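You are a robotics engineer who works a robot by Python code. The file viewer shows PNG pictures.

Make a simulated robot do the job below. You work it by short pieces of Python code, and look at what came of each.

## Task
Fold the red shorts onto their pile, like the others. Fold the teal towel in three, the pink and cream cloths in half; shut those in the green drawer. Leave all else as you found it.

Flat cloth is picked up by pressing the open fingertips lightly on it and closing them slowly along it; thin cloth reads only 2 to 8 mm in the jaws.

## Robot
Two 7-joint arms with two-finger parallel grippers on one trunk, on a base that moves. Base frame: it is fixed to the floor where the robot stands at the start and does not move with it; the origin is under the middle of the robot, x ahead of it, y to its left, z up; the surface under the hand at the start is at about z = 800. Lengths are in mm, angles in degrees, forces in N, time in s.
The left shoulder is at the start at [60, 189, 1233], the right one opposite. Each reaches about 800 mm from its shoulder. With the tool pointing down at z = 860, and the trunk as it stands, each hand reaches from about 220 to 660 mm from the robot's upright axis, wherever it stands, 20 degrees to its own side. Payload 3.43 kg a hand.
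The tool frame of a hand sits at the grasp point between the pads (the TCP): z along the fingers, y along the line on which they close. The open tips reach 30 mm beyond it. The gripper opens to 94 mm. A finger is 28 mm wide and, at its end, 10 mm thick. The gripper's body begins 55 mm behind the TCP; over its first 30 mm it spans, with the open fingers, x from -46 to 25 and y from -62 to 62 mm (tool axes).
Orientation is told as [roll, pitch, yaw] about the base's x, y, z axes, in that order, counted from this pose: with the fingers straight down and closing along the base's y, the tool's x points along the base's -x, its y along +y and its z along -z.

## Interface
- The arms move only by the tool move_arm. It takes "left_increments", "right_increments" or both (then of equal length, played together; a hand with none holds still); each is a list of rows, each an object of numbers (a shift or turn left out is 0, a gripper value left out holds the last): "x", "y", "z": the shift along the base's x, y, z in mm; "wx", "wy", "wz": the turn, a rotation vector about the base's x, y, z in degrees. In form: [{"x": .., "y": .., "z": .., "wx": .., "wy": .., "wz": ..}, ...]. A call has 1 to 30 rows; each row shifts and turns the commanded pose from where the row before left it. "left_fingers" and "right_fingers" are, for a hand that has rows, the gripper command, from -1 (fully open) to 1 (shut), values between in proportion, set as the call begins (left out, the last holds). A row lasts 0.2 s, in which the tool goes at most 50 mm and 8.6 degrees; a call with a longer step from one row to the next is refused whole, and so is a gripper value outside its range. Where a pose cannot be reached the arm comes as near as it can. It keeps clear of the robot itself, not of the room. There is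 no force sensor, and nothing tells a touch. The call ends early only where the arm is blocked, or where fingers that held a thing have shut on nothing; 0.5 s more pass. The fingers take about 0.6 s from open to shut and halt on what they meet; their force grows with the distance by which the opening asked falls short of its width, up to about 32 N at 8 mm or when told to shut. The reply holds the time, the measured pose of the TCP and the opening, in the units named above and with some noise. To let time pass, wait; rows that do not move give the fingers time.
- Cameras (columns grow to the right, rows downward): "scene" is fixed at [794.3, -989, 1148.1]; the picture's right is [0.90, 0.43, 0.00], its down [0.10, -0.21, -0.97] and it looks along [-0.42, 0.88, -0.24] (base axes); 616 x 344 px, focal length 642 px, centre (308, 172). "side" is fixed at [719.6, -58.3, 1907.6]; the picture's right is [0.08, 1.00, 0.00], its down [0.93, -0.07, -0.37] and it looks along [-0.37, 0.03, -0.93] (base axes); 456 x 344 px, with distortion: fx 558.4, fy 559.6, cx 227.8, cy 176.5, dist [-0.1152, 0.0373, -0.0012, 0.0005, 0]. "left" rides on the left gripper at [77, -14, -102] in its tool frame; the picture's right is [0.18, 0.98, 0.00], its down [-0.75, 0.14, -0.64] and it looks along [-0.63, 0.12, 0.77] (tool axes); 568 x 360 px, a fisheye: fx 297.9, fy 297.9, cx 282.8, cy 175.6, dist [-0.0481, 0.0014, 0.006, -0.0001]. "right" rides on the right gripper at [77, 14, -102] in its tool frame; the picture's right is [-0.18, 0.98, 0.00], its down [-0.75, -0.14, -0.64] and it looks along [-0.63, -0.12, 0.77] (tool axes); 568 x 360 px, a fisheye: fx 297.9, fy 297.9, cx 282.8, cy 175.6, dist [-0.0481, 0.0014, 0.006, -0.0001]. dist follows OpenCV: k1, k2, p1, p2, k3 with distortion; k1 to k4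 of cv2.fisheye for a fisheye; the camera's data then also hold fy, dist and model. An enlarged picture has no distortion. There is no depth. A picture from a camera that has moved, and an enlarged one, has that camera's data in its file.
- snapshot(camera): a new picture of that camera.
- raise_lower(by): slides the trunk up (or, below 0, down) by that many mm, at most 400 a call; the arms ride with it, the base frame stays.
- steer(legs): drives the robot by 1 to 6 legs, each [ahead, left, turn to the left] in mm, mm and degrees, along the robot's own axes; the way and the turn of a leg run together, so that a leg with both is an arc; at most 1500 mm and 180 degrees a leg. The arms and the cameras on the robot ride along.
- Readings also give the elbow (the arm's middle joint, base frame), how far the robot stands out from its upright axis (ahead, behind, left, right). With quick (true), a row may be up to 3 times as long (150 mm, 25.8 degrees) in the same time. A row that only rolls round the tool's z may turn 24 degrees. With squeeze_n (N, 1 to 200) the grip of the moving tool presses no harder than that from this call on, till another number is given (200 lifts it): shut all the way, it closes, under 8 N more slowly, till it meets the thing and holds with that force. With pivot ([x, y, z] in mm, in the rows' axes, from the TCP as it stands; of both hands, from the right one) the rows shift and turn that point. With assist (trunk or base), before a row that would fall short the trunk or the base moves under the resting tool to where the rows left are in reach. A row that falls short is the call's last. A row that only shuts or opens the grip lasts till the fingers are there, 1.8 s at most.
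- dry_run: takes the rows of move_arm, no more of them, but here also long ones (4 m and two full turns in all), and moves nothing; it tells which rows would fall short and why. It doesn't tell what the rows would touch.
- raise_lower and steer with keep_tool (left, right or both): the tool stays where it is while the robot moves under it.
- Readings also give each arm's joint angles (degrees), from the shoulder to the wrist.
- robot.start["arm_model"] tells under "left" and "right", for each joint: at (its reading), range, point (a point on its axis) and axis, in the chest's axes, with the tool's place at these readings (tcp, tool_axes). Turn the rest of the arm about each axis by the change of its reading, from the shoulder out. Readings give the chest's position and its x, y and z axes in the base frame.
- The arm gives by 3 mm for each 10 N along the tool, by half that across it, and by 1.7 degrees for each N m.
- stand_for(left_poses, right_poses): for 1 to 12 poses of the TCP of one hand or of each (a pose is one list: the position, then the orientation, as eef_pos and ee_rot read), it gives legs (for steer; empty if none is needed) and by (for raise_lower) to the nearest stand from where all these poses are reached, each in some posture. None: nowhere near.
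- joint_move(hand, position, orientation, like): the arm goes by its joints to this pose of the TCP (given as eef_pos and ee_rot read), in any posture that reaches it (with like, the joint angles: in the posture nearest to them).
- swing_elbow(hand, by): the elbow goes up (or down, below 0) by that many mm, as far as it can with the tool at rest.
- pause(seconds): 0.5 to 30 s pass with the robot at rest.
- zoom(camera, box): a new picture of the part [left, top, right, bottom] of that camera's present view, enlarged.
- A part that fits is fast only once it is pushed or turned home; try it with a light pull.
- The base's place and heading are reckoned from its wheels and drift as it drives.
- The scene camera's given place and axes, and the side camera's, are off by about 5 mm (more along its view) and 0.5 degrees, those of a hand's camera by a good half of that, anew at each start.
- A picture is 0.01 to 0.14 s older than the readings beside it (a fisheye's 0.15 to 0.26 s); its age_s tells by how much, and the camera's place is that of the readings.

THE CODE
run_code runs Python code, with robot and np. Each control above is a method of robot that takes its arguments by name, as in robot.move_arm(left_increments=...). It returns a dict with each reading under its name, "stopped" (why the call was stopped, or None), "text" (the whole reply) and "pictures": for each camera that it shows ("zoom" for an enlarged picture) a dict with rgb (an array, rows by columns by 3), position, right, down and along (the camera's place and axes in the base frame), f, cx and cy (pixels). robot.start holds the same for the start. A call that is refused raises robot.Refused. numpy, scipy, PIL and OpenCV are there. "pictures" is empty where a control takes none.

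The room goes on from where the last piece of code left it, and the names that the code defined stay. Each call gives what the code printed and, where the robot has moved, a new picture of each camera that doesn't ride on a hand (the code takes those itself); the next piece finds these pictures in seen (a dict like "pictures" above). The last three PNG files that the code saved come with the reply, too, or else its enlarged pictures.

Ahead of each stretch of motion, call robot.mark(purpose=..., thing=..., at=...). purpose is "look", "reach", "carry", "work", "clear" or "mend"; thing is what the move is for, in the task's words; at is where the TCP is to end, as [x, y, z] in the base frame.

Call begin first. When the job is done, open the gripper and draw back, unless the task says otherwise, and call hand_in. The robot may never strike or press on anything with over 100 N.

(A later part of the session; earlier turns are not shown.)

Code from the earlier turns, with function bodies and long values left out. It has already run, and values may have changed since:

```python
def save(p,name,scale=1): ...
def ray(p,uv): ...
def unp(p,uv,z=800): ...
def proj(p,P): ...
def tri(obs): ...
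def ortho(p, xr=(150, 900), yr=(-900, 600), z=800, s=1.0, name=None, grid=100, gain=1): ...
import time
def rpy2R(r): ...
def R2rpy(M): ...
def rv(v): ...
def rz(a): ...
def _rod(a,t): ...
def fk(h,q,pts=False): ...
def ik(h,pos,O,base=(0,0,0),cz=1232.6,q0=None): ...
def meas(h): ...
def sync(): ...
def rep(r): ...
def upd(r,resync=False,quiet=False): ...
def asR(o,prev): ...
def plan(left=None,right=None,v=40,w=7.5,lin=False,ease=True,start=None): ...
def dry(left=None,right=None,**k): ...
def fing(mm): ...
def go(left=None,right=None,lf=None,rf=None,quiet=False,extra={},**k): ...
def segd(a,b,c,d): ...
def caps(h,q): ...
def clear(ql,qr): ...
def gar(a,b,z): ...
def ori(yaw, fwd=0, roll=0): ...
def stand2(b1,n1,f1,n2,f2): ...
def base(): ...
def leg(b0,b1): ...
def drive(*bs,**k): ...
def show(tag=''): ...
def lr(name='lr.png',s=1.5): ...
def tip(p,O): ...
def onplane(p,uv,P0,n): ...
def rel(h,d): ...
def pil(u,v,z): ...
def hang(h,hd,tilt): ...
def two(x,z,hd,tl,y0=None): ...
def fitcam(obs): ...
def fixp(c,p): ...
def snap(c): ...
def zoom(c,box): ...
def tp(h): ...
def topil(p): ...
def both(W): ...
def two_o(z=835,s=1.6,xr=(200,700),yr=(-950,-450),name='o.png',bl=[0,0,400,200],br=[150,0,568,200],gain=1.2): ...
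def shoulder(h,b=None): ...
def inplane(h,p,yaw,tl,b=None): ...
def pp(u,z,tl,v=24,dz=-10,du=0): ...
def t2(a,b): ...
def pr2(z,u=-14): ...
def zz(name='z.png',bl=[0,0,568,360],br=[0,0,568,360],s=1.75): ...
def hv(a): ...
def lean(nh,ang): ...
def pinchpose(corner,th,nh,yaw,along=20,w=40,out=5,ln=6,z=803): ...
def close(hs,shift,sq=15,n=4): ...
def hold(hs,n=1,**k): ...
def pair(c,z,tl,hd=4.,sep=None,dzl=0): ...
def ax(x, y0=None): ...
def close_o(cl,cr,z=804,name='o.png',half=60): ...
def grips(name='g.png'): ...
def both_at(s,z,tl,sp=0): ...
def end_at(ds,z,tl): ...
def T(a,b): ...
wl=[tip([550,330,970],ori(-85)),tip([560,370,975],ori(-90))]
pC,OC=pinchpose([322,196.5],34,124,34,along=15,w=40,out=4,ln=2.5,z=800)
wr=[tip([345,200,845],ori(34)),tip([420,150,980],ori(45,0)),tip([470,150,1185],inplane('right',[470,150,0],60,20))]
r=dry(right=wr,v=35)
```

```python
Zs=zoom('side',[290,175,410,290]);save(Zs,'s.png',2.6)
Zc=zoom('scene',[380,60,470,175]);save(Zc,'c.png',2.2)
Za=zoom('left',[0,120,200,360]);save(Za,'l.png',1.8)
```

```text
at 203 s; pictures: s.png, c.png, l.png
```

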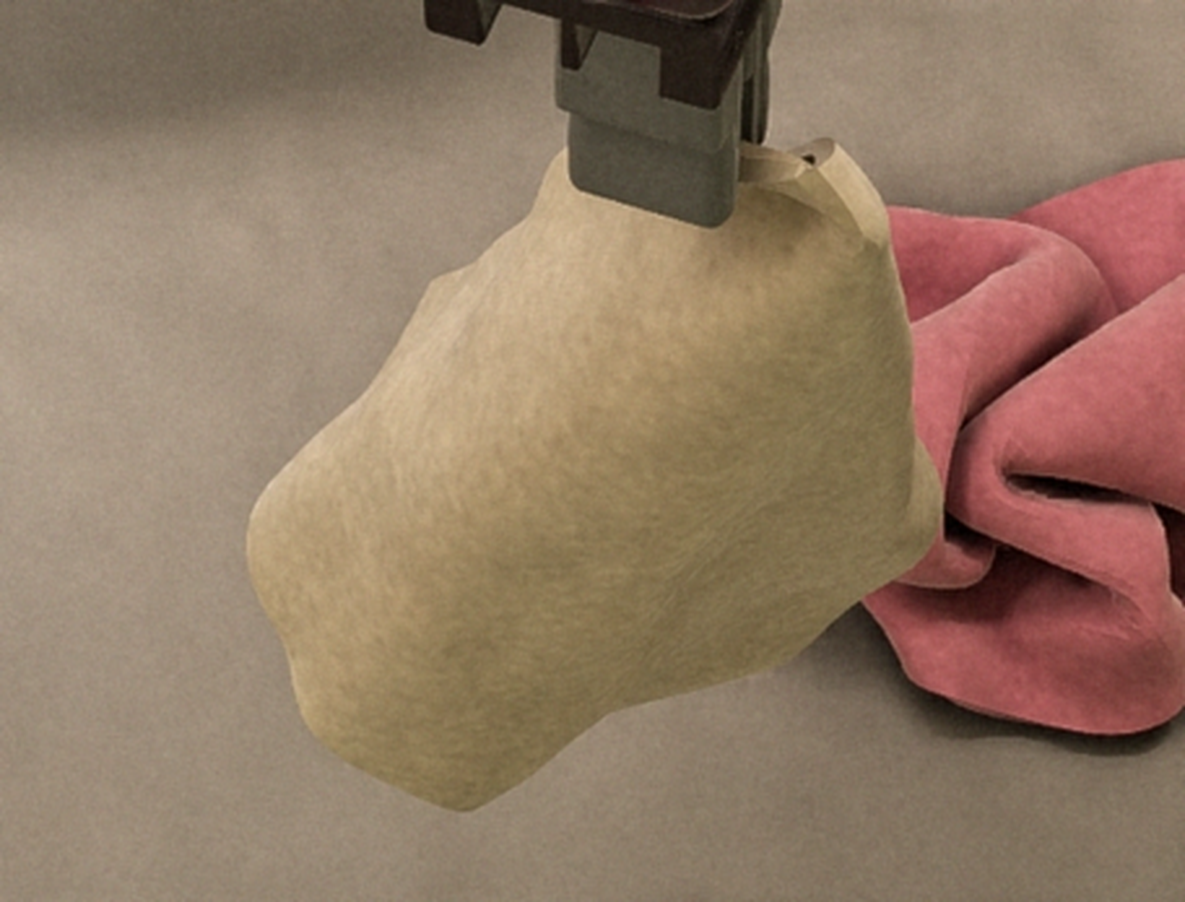

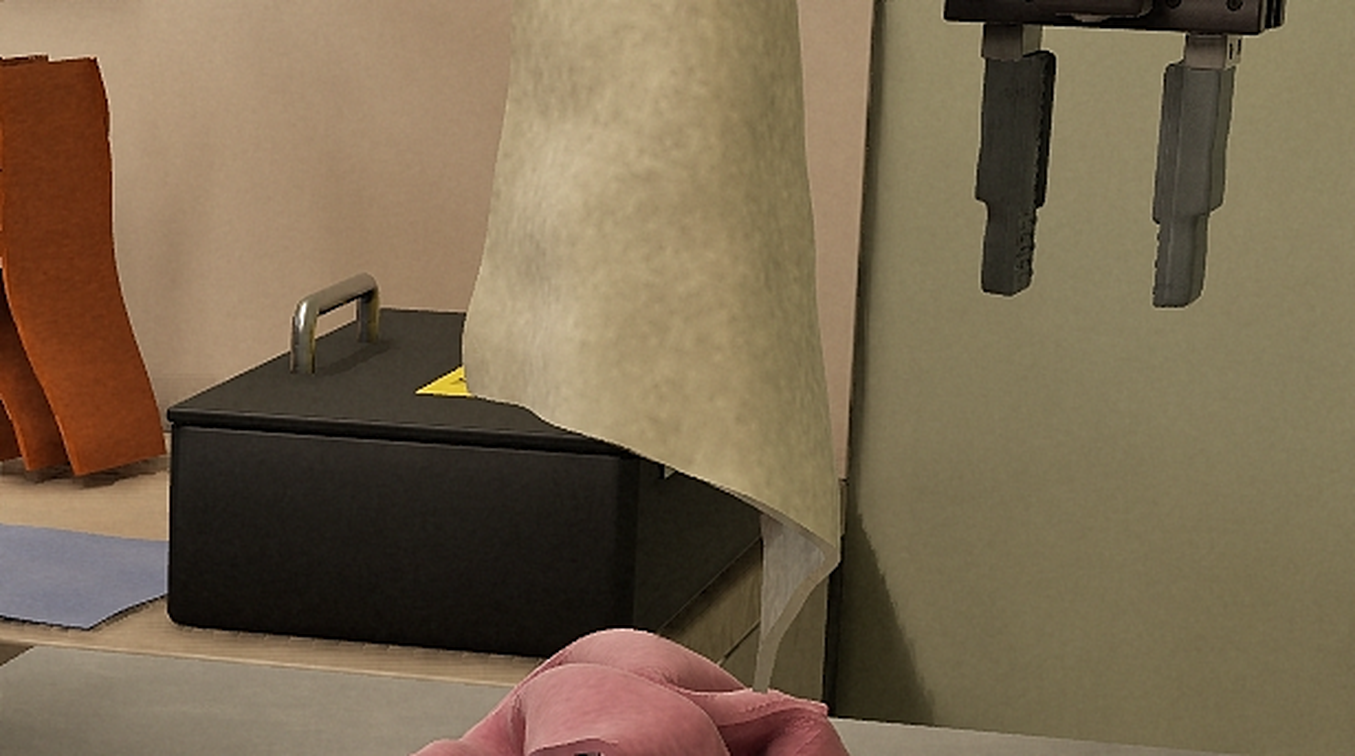

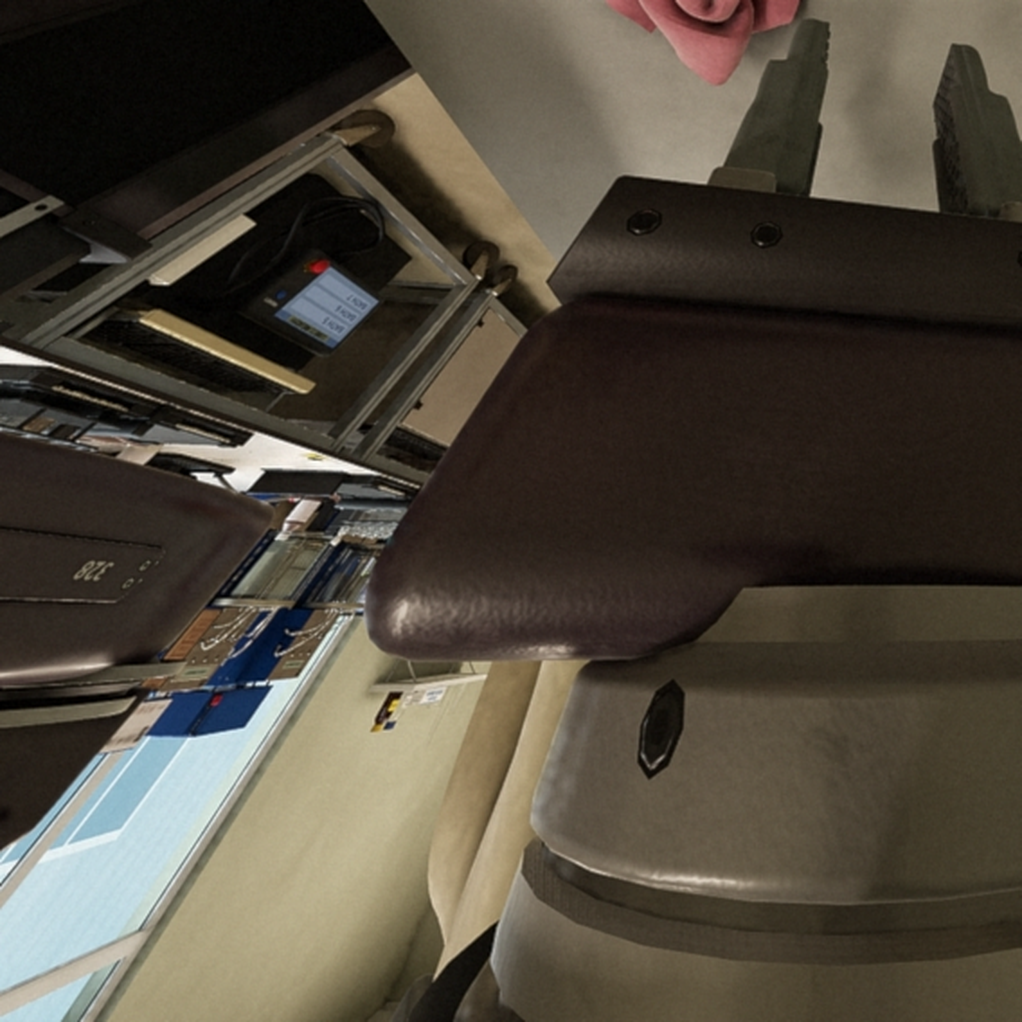

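```python
def rp(p,yaw,tl): return tip(p,inplane('right',p,yaw,tl))
def lp(p,yaw,tl): return tip(p,inplane('left',p,yaw,tl))
w1=[rp([560,200,1145],-8,28)]
w2=[rp([535,160,1112],-8,25),rp([470,60,1010],-6,14),rp([410,-35,895],-3,4),rp([378,-85,835],0,0),rp([365,-105,812],0,0)]
r=dry(right=w1+w2,v=30)
if 'every row' in r['text']:
    go(right=w1,v=25,w=6,quiet=True);time.sleep(1)
    go(right=w2,v=28)
    Zs=zoom('side',[170,170,400,330]);ortho(Zs,xr=(280,640),yr=(-150,320),z=804,s=2.6,grid=50,name='o.png',gain=1.2)
    save(zoom('scene',[260,150,520,270]),'c.png',2.2)
```

```text
27 rows: every row is in reach
t 212.2 stop None base [27.9, 132.7, 6.4] cz 1235.2
  left [559.0, 371.0, 1005.1] [-0.1, -0.2, -90.0] open 41.7 q [-1.5, 60.4, -9.2, 86.0, 0.3, 42.8, -95.0]
  right [363.9, -103.2, 842.8] [0.0, 0.2, -0.2] open 4.2 q [19.1, 28.2, 69.7, 82.2, 14.8, -0.1, -27.5]
at 212 s; pictures: scene, side, o.png, c.png
```

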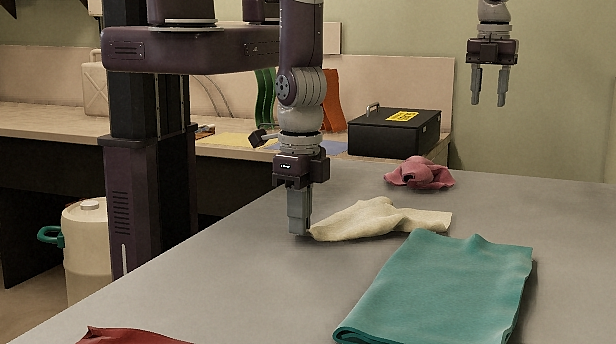

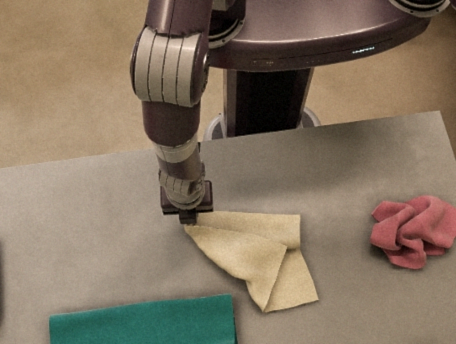

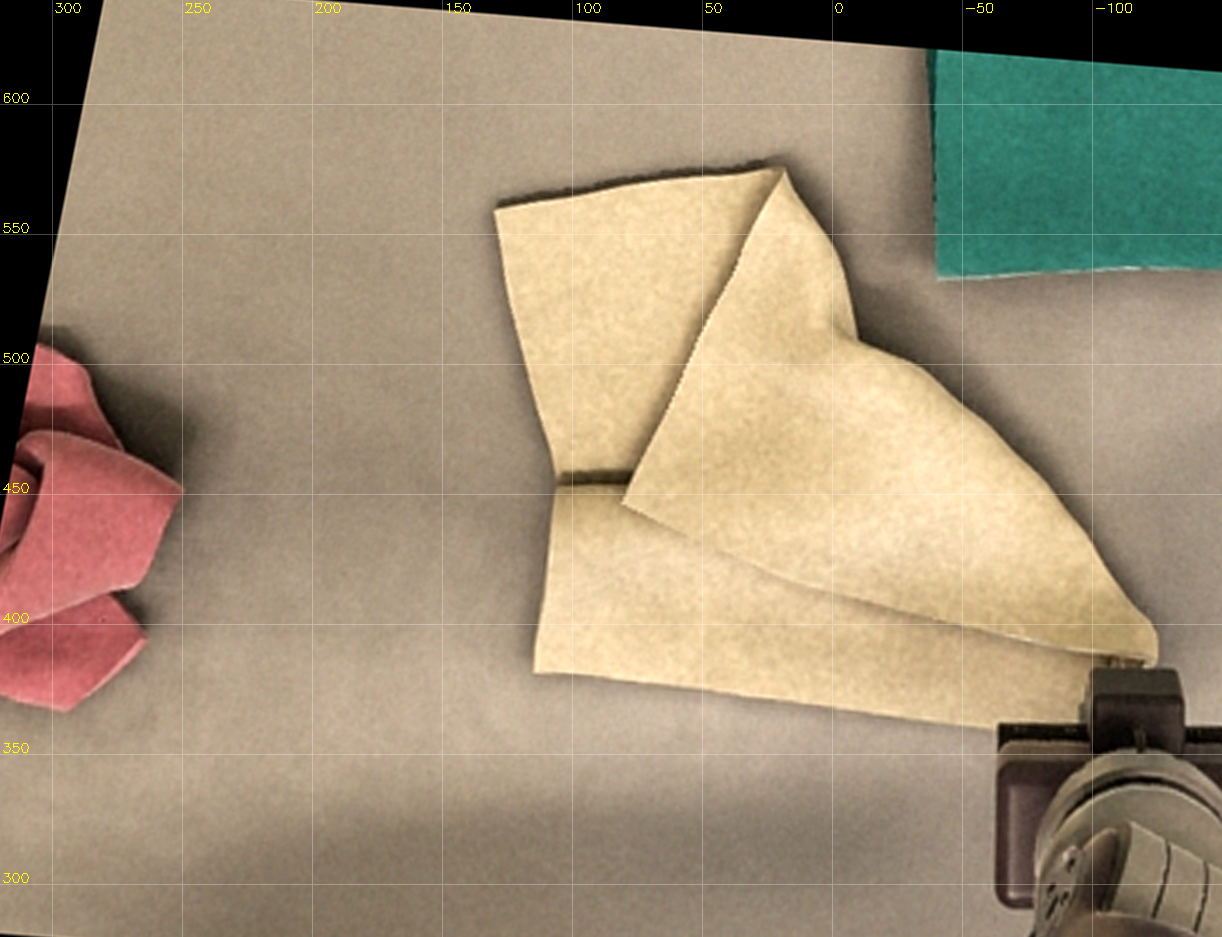

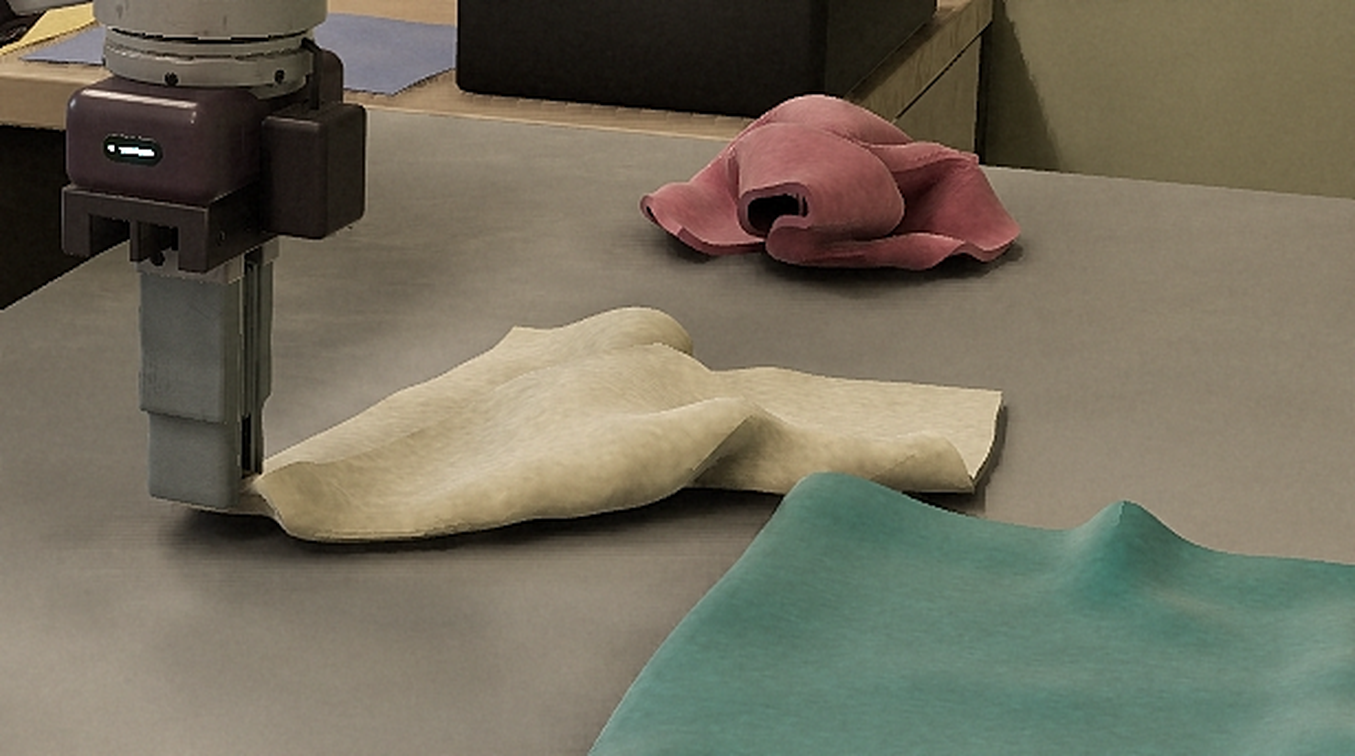

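```python
ps=snap('side'); pc=snap('scene')
save(ps,'side.png',2); save(pc,'scene.png',2)
show()
```

```text
 l: cmd [ 560.  370. 1005.] meas [559.0, 371.0, 1005.1] rot [-0.1, -0.2, -90.0] op 41.7 | r: cmd [ 365. -105.  842.] meas [363.9, -103.2, 842.8] rot [0.0, 0.2, -0.2] op 4.2 |
at 212 s; pictures: side.png, scene.png
```

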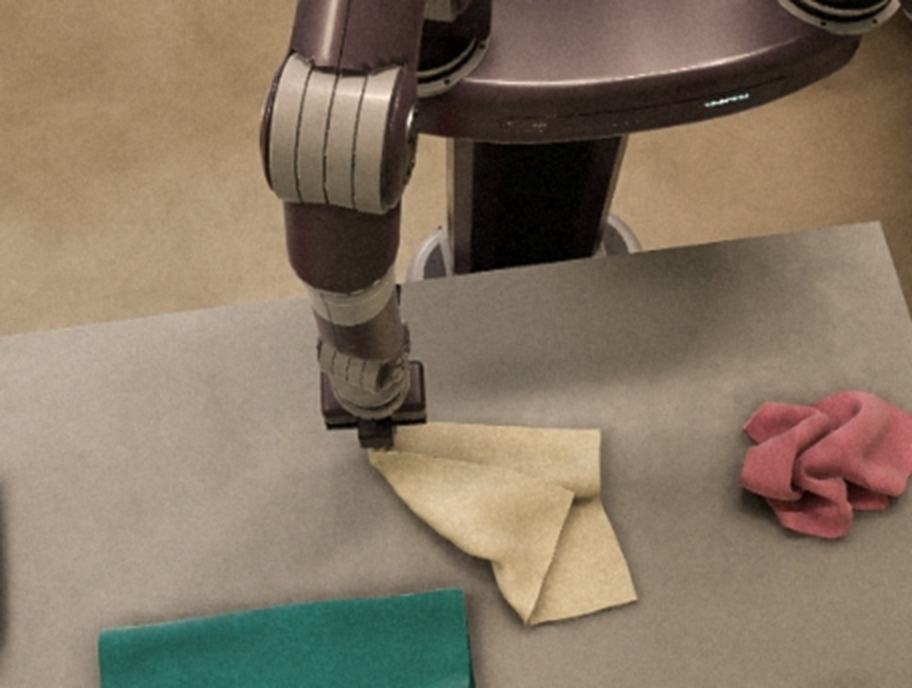

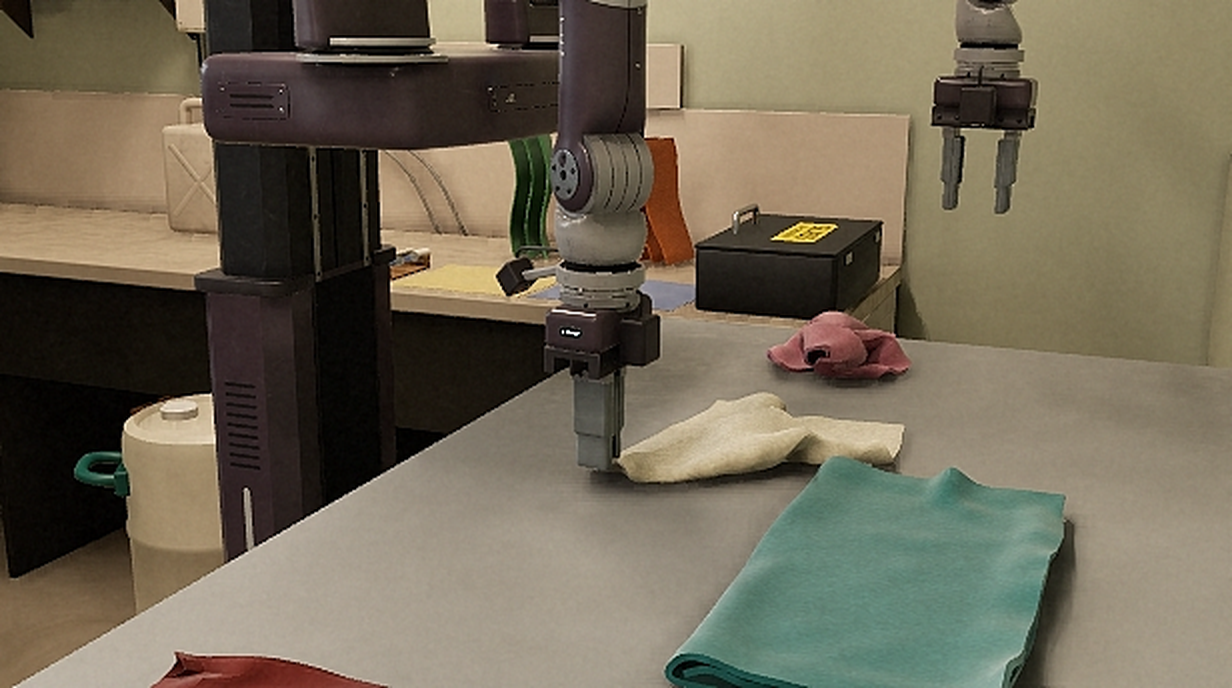

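```python
Z=zoom('side',[150,170,350,330])
ortho(Z,xr=(300,620),yr=(-180,200),z=804,s=2.6,name='a.png',grid=50,gain=1.1)
Zr=zoom('right',[100,0,568,340]);save(Zr,'b.png',1.5)
Zl=zoom('left',[0,0,568,360]);save(Zl,'c.png',1.5)
```

```text
at 212 s; pictures: a.png, b.png, c.png
```

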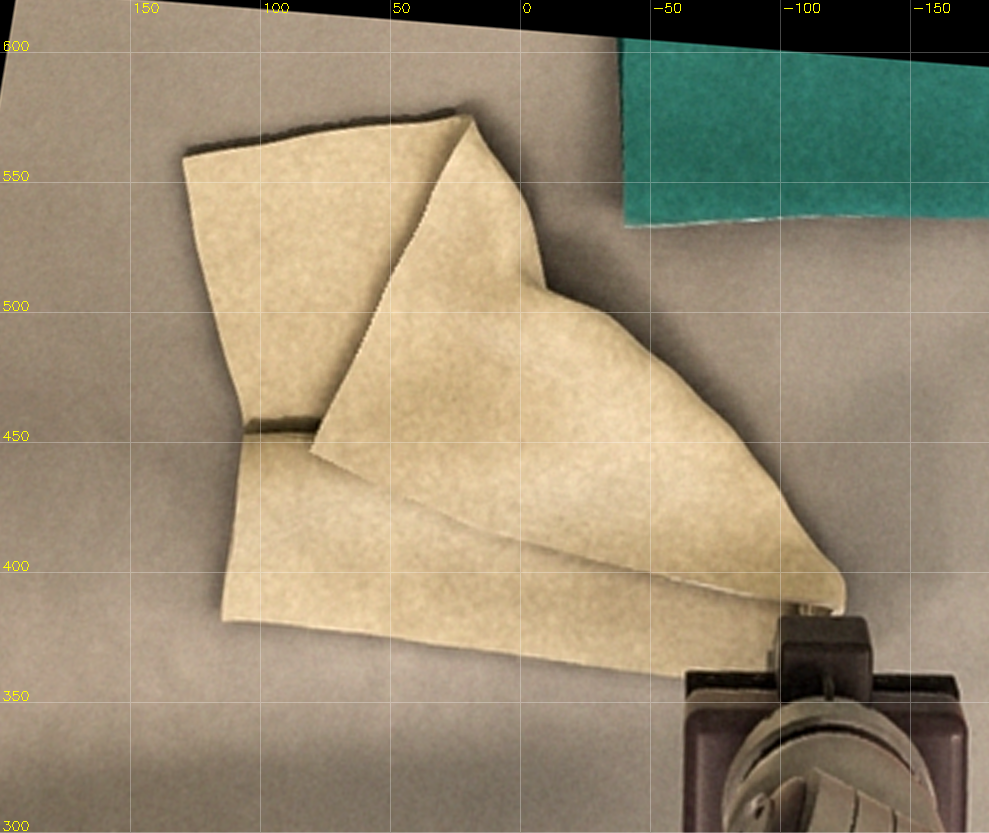

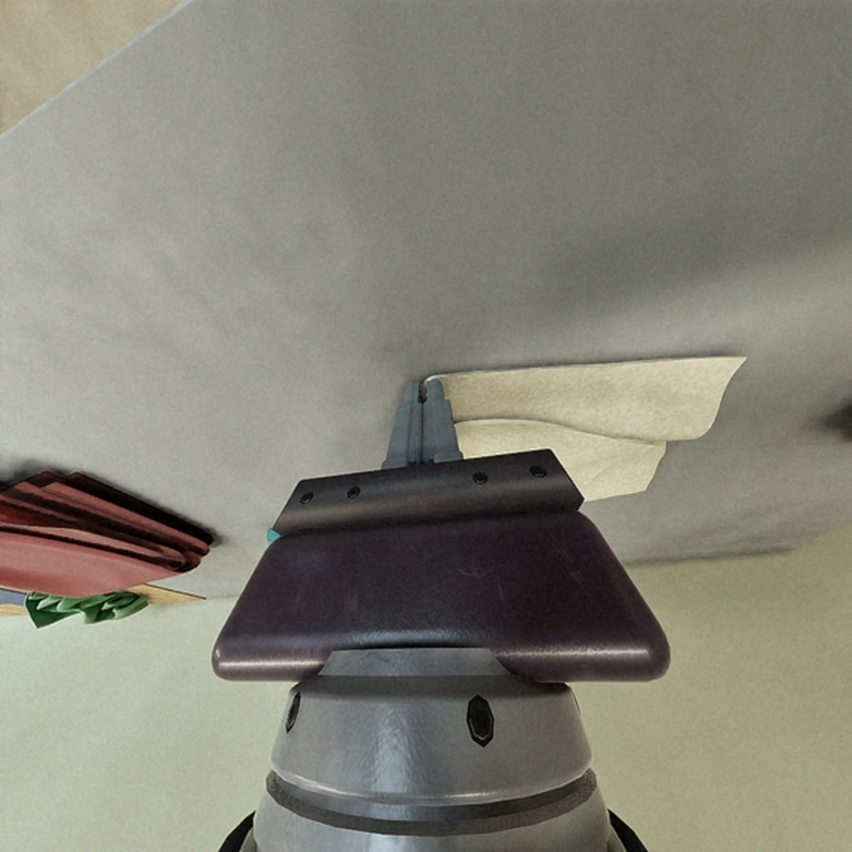

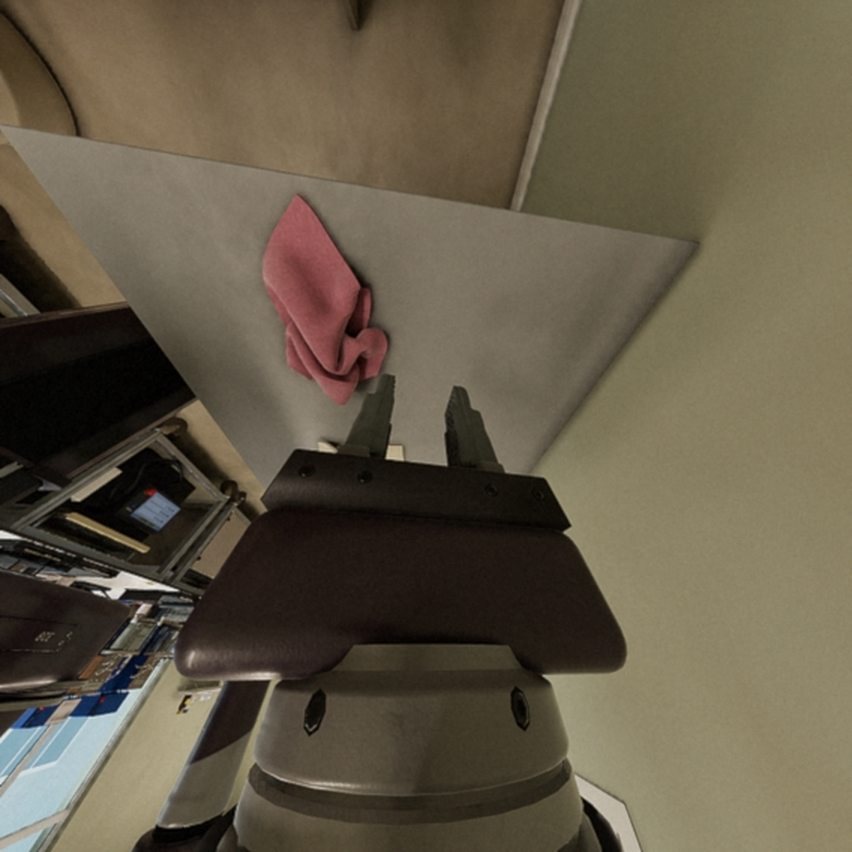

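```python
C4=np.array([381,110.])
p,O=pinchpose(C4,-6,-96,-6,along=16,w=41,out=4,ln=2.5,z=800.3)
W=[tip([440,170,905],ori(-25)),tip(p+[0,0,28],O)]
dry(left=W)
```

```text
13 rows: every row is in reach
at 212 s; pictures: scene, side
```

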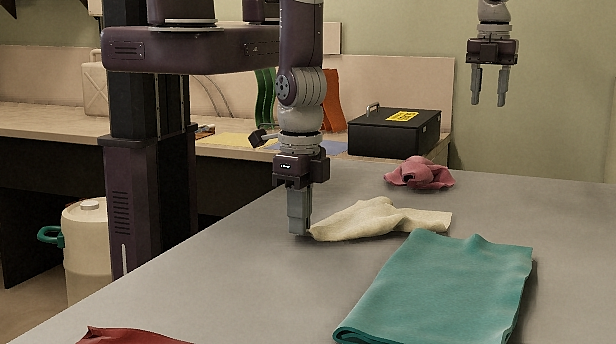

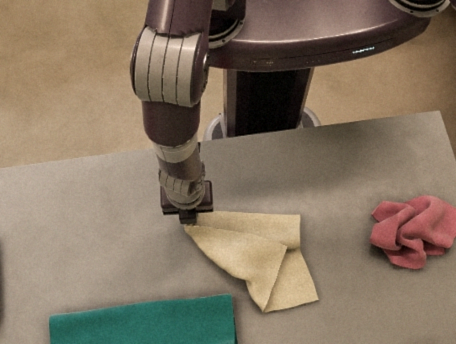

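```python
robot.mark(purpose='reach',thing='cream cloth',at=[float(x) for x in tip(p,O)[0]])
go(left=W,lf=41)
close_o([395,95],None,z=804,name='o.png',half=60)
print(p, tp('left'))
```

```text
t 215.4 stop None base [27.9, 132.7, 6.4] cz 1235.0
  left [393.3, 93.7, 858.6] [-2.4, -0.2, -6.1] open 41.7 q [-41.1, 65.5, 5.1, 97.1, 10.5, 11.1, 18.4]
  right [363.8, -104.4, 842.2] [0.1, 0.2, -0.2] open 4.2 q [19.1, 28.5, 69.4, 82.2, 14.8, 0.0, -27.5]
[395.2  91.9 800.3] [393.3  92.4 828.6]
at 215 s; pictures: scene, side, o.png
```

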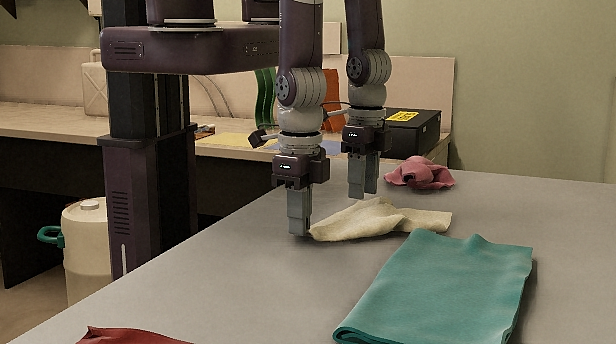

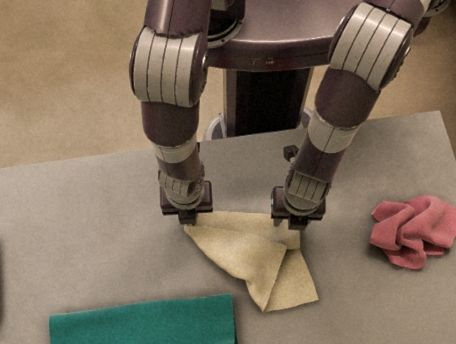

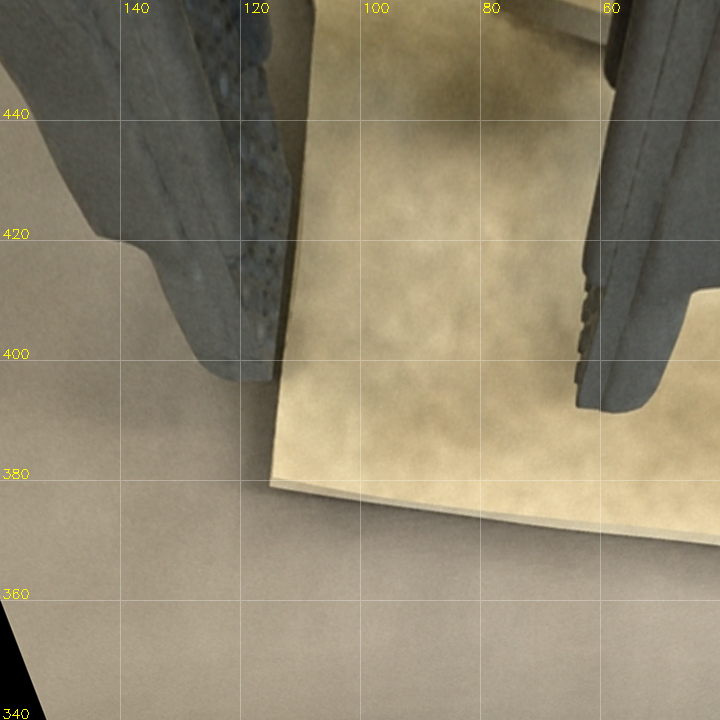

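```python
p,O=pinchpose(np.array([379.5,115.]),-6,-96,-6,along=15,w=41.5,out=4,ln=2.5,z=800.3)
robot.mark(purpose='reach',thing='cream cloth',at=[float(x) for x in tip(p,O)[0]])
go(left=[tip(p,O)],right=[rel('right',[1,8,-3])],v=14,quiet=True)
show('down')
close(['left'],{'left':9*hv(-96)},n=3,sq=25)
Zl=zoom('left',[170,60,400,230]);save(Zl,'c.png',1)
```

```text
down l: cmd [392.8  98.1 830.3] meas [392.4, 96.8, 834.4] rot [-2.1, -0.5, -6.1] op 41.2 | r: cmd [366. -97. 839.] meas [364.8, -94.7, 839.0] rot [0.1, 0.2, -0.2] op 4.2 |
closed l: cmd [391.9  89.1 830.3] meas [391.4, 88.9, 834.3] rot [-2.2, -0.5, -6.0] op 7.0 | r: cmd [366. -97. 839.] meas [365.3, -94.7, 839.4] rot [0.1, 0.2, -0.2] op 4.2 |
at 219 s; pictures: scene, side, c.png
```

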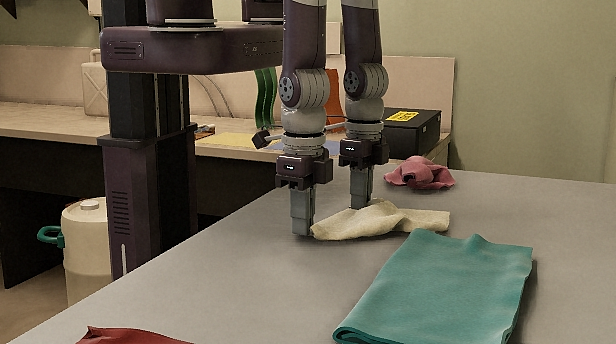

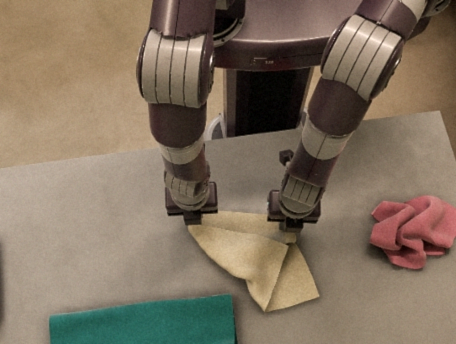

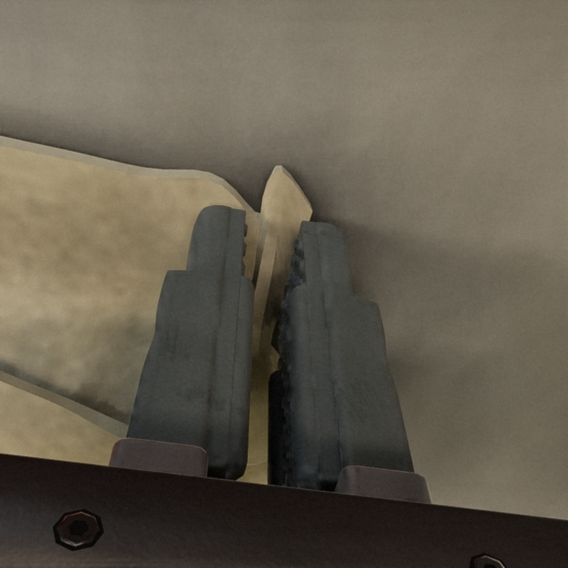

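```python
def pr2(c,z,tl=0,hd=4.,sep=186,tll=None):
    c=np.array([c[0],c[1],z],float);n=hv(hd+90)
    pl=c+n*sep/2;pr=c-n*sep/2
    return tip(pl,inplane('left',pl,hd,tl if tll is None else tll)),tip(pr,inplane('right',pr,hd,tl))
Wl=[pr2((392,-8),880,2,hd=-4),pr2((395,-30),990,8,hd=1),pr2((380,-50),1075,12,hd=4)]
dry(**both(Wl))
for w in Wl:
    print([np.round(ik(h,*w[i],base(),1235)[0],0) if True else 0 for i,h in enumerate(('left','right'))])
```

```text
9 rows: every row is in reach
[array([-43.,  50.,  20.,  91.,   0.,  17.,  32.]), array([ 17.,  36.,  34., 114.,   0.,  -6.,  -7.])]
[array([-46.,  32.,  18., 102.,   0.,  20.,  40.]), array([ 21.,  17.,  25., 127.,  -1.,   3., -15.])]
[array([-49.,  21.,  13., 108.,   0.,  26.,  47.]), array([ 25.,   2.,  17., 134.,  -0.,  14., -23.])]
at 219 s; pictures: scene, side
```

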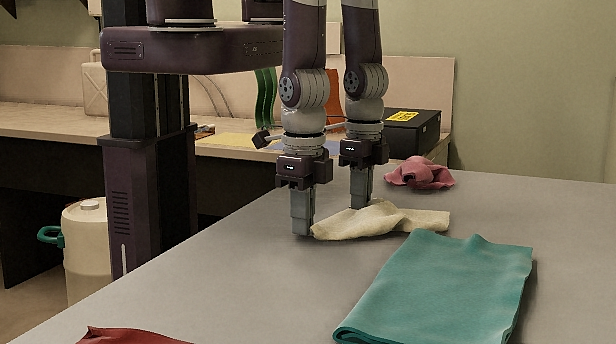

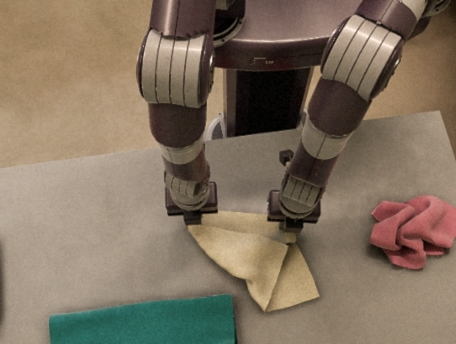

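```python
Wl=[pr2((392,-8),880,-1,hd=-4,tll=0),pr2((395,-30),990,-3,hd=1,tll=0),pr2((380,-50),1070,-6,hd=4,tll=0)]
dry(**both(Wl))
for w in Wl:
    print([np.round(ik(h,*w[i],base(),1235)[0],0) for i,h in enumerate(('left','right'))])
```

```text
8 rows: every row is in reach
[array([-43.,  51.,  19.,  90.,   0.,  20.,  32.]), array([ 17.,  35.,  36., 110.,  -4.,   0.,  -2.])]
[array([-46.,  37.,  14.,  95.,   0.,  33.,  40.]), array([ 21.,  22.,  21., 119.,  -0.,  20., -16.])]
[array([-49.,  29.,  10.,  97.,   0.,  44.,  47.]), array([ 25.,  14.,  14., 120.,  -0.,  38., -23.])]
at 219 s; pictures: scene, side
```

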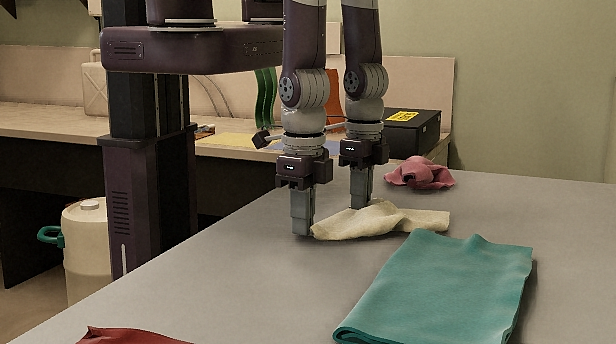

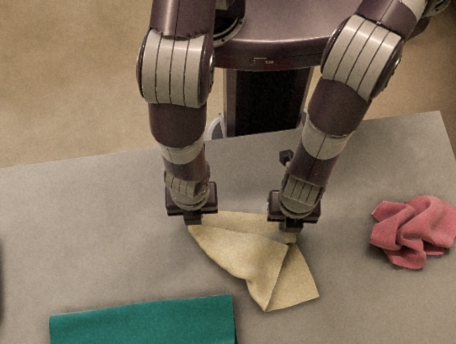

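```python
robot.mark(purpose='work',thing='cream cloth',at=[float(x) for x in Wl[-1][1][0]])
go(**both(Wl),lf=0,rf=0,v=32,extra=dict(squeeze_n=200))
Z=zoom('scene',[220,60,460,260]);save(Z,'a.png',1.5)
Z=zoom('side',[100,140,340,330]);save(Z,'b.png',1.5)
```

```text
t 222.0 stop None base [27.9, 132.7, 6.4] cz 1234.9
  left [372.4, 44.5, 1100.4] [-0.1, 0.1, 3.9] open 4.2 q [-49.2, 36.0, -4.0, 105.0, 0.1, 42.9, 46.8]
  right [389.2, -141.6, 1100.2] [2.2, 5.6, 4.3] open 4.2 q [24.9, 24.5, -5.9, 130.6, -0.3, 36.8, -22.5]
at 224 s; pictures: scene, side, a.png, b.png
```

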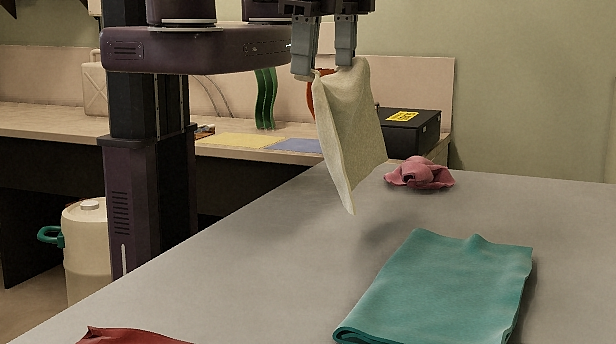

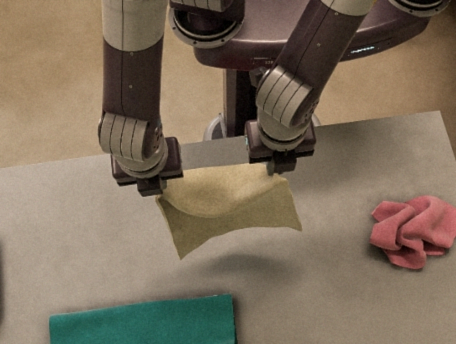

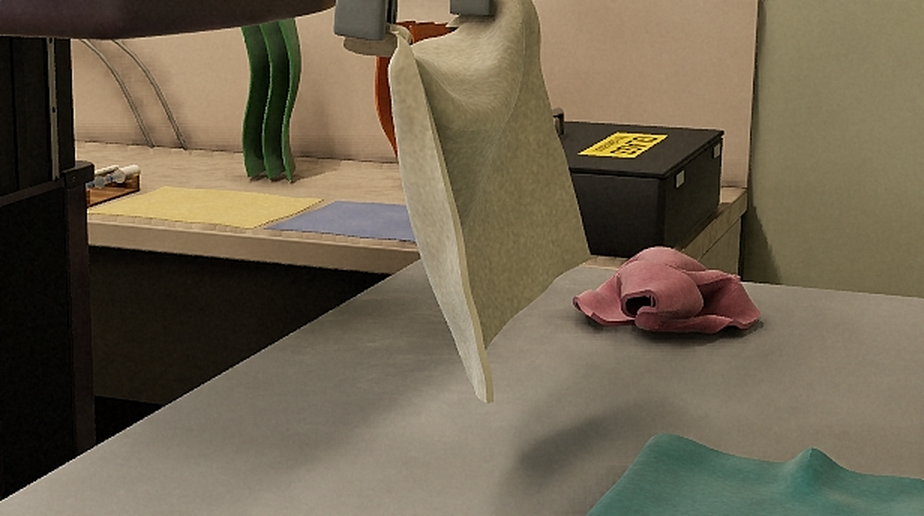

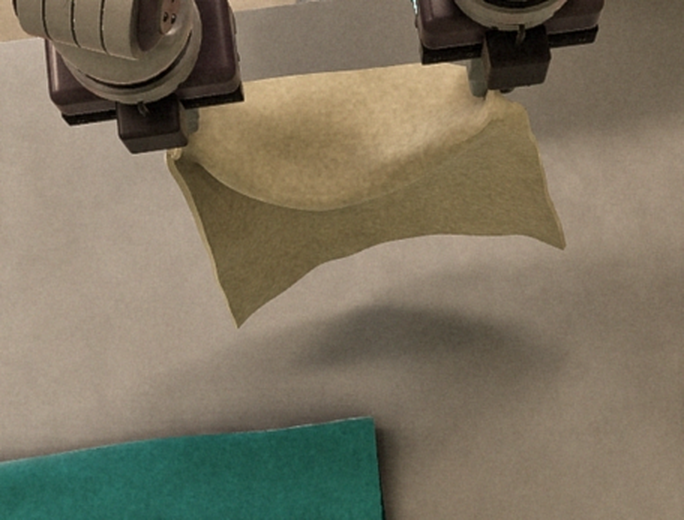

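```python
Za=zoom('scene',[220,60,460,260]);Zb=zoom('side',[100,140,340,330])
print(tri([(Za,np.array([490,402])/1.5),(Zb,np.array([239,327])/1.5)]))
print(tri([(Za,np.array([590,256])/1.5),(Zb,np.array([565,248])/1.5)]))
for z in (850,860,870): print(unp(Zb,np.array([440,236])/1.5,z))
Zl=zoom('left',[60,0,568,360]);save(Zl,'c.png',1.2)
Zr=zoom('right',[0,0,508,360]);save(Zr,'b.png',1.2)
Z=zoom('scene',[260,30,420,230]);save(Z,'a.png',1.5)
```

```text
(array([ 469.6, -130.4,  859. ]), [3.143705086489895, 3.1437050864898963])
(array([447.6, 100.7, 899.4]), [2.5982555596997825, 2.5982555596998176])
[415.3  18.7 850. ]
[418.2  18.  860. ]
[421.   17.2 870. ]
at 224 s; pictures: c.png, b.png, a.png
```

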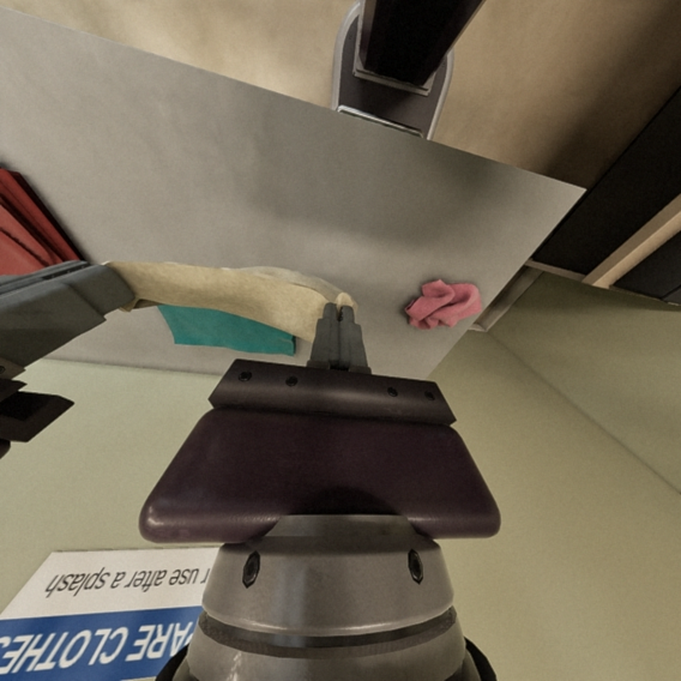

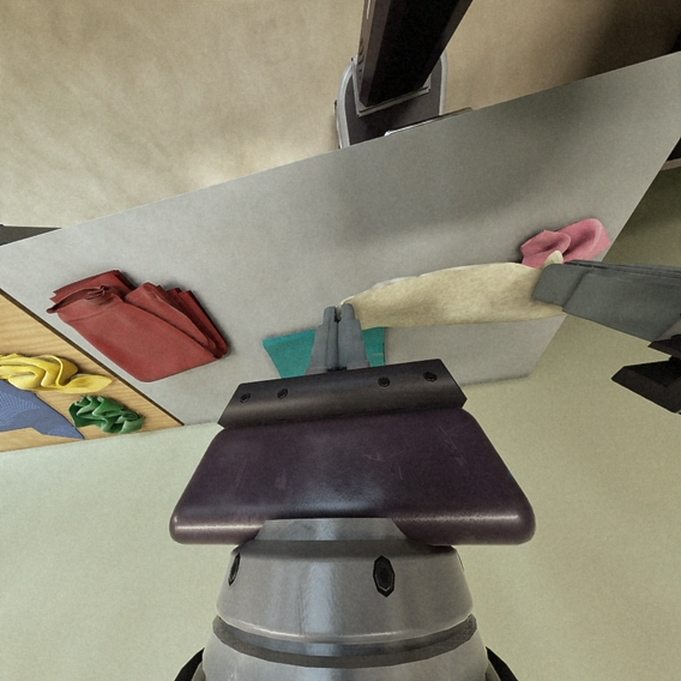

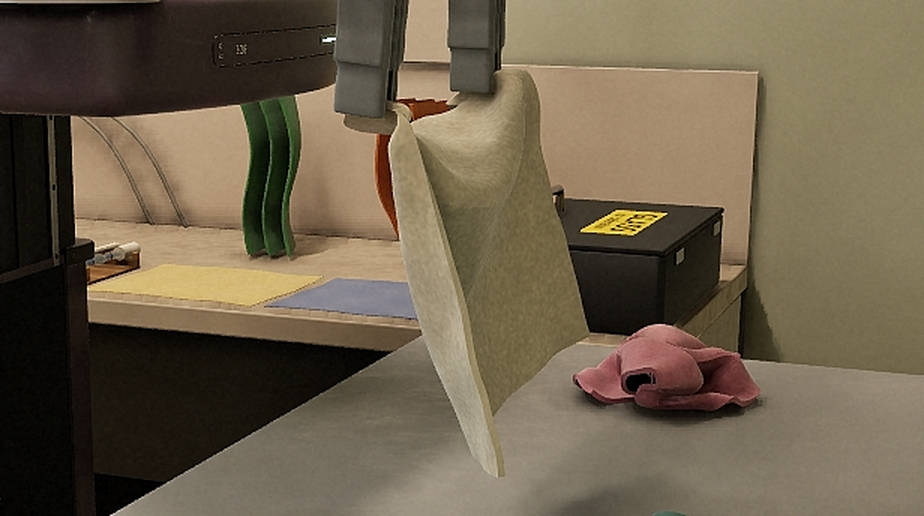

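```python
b=base();nb=np.r_[b[:2]-150*hv(b[2])[:2],b[2]]
robot.mark(purpose='carry',thing='cream cloth',at=[240.,-158.,1100.])
drive(nb)
Za=zoom('scene',[120,40,360,280]);Zb=zoom('side',[100,70,340,260])
save(Za,'a.png',1.3);save(Zb,'b.png',1.5)
print(tp('left'),tp('right'))
```

```text
legs [[-150.0, 0.0, 0.0]]
t 225.9 stop None base [-116.8, 119.3, 6.6] cz 1235.3
  left [226.9, 29.5, 1100.2] [0.2, -0.2, 4.1] open 4.2 q [-49.4, 36.0, -4.0, 105.0, -0.4, 42.9, 47.3]
  right [244.6, -156.4, 1099.8] [2.2, 5.6, 4.5] open 4.2 q [24.9, 24.5, -5.9, 130.5, -0.3, 36.8, -22.5]
[ 227.    29.6 1070.2] [ 241.6 -155.5 1070. ]
at 227 s; pictures: scene, side, a.png, b.png
```

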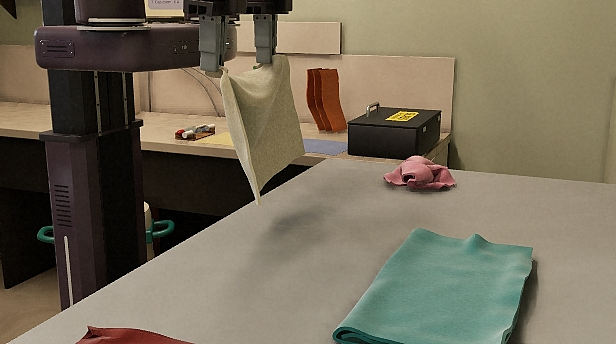

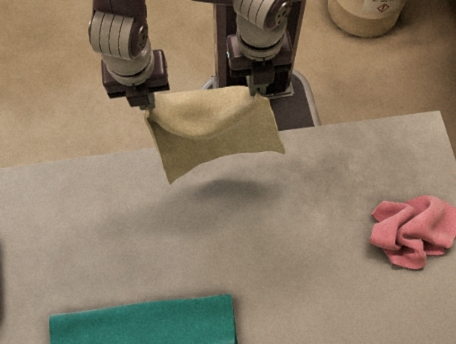

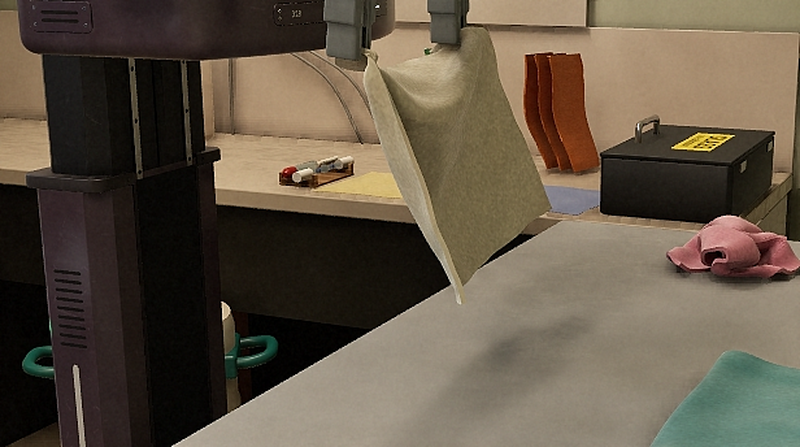

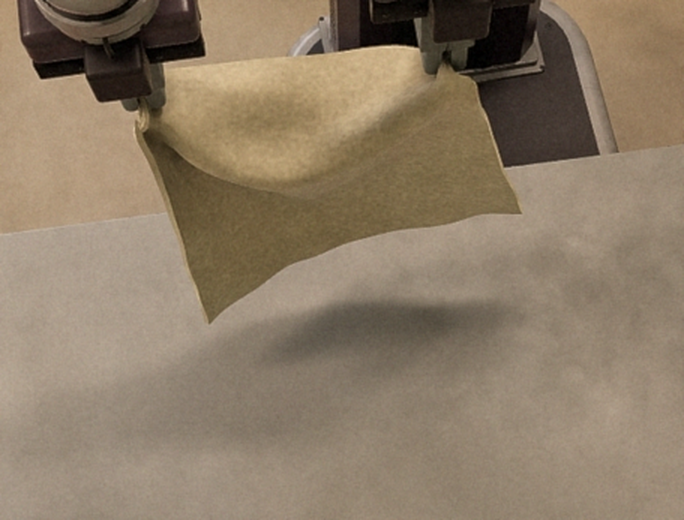

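```python
def pr3(c,z,pitch=0,hd=4.,sep=186,dz=0,pl_=None):
    c=np.array([c[0],c[1],z],float);n=hv(hd+90)
    s=np.sqrt(sep**2-dz**2)
    pl=c+n*s/2+[0,0,dz];pr=c-n*s/2
    return tip(pl,ori(hd,pitch if pl_ is None else pl_)),tip(pr,ori(hd,pitch))
Wl=[pr3((225,-45),1022,-16,dz=-25),pr3((320,-30),995,-14,dz=-25),pr3((410,-24),950,-5,dz=-22,pl_=0),pr3((455,-20),918,0,dz=-20,pl_=7)]
dry(**both(Wl),v=28)
for w in Wl:
    print([np.round(ik(h,*w[i],base(),1235)[0],0) for i,h in enumerate(('left','right'))])
```

```text
13 rows: left hand would fall short: row 7 (row 7: joint 6 at its end (1 is at the shoulder); short by 20.0 mm and 0.0 degrees; another posture of the arm reaches the last pose; with assist the robot looks for a place from which the rows are in reach)
[array([-43.,  43.,  11.,  90.,  14.,  50.,  30.]), array([ 19.,  24.,  17., 115.,  -7.,  40., -10.])]
[array([-36.,  65., -12.,  85.,   9.,  53.,  27.]), array([14., 39., 13., 96., -4., 47., -9.])]
[array([-34.,  69.,   3.,  58.,   0.,  50.,  31.]), array([13., 52., 10., 80., -1., 42., -9.])]
[array([-33.,  78.,   0.,  50.,  -5.,  46.,  33.]), array([ 13.,  60.,   9.,  72.,  -0.,  40., -10.])]
at 232 s; pictures: scene, side
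```

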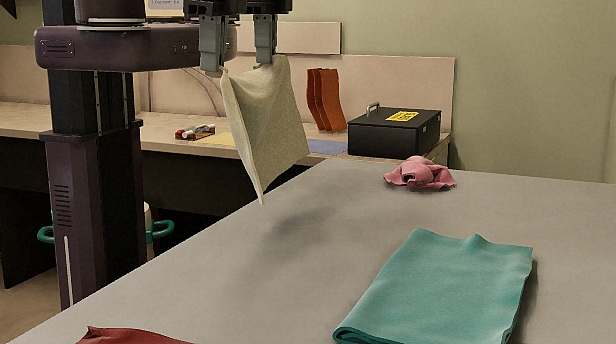

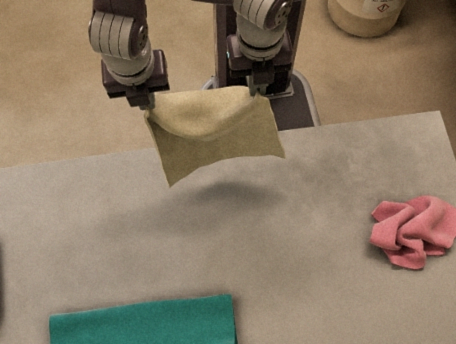

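```python
Wl=[pr3((225,-45),1020,-14,dz=-25,pl_=-10),pr3((320,-30),993,-11,dz=-25,pl_=-5),pr3((410,-24),950,-4,dz=-22,pl_=3),pr3((455,-20),918,0,dz=-20,pl_=8)]
r=dry(**both(Wl),v=28)
if 'every row' in r['text']:
    robot.mark(purpose='work',thing='cream cloth',at=[float(x) for x in Wl[-1][1][0]])
    go(**both(Wl),v=28)
    Za=zoom('scene',[180,100,420,300]);Zb=zoom('side',[100,110,340,300])
    save(Za,'a.png',1.3);save(Zb,'b.png',1.5)
    two_o(z=804,s=1.8,xr=(200,500),yr=(-200,160),name='o.png',bl=[0,0,568,260],br=[0,0,568,260])
```

```text
13 rows: every row is in reach
t 234.8 stop None base [-116.7, 119.3, 6.6] cz 1235.2
  left [444.3, 71.8, 927.3] [0.0, -8.0, 4.1] open 4.2 q [-32.8, 79.4, -6.1, 56.0, -5.9, 43.7, 34.4]
  right [461.8, -112.3, 948.1] [0.1, 0.1, 4.2] open 4.2 q [12.3, 67.2, -6.4, 80.3, 0.0, 38.8, -10.0]
at 235 s; pictures: scene, side, a.png, b.png, o.png
```

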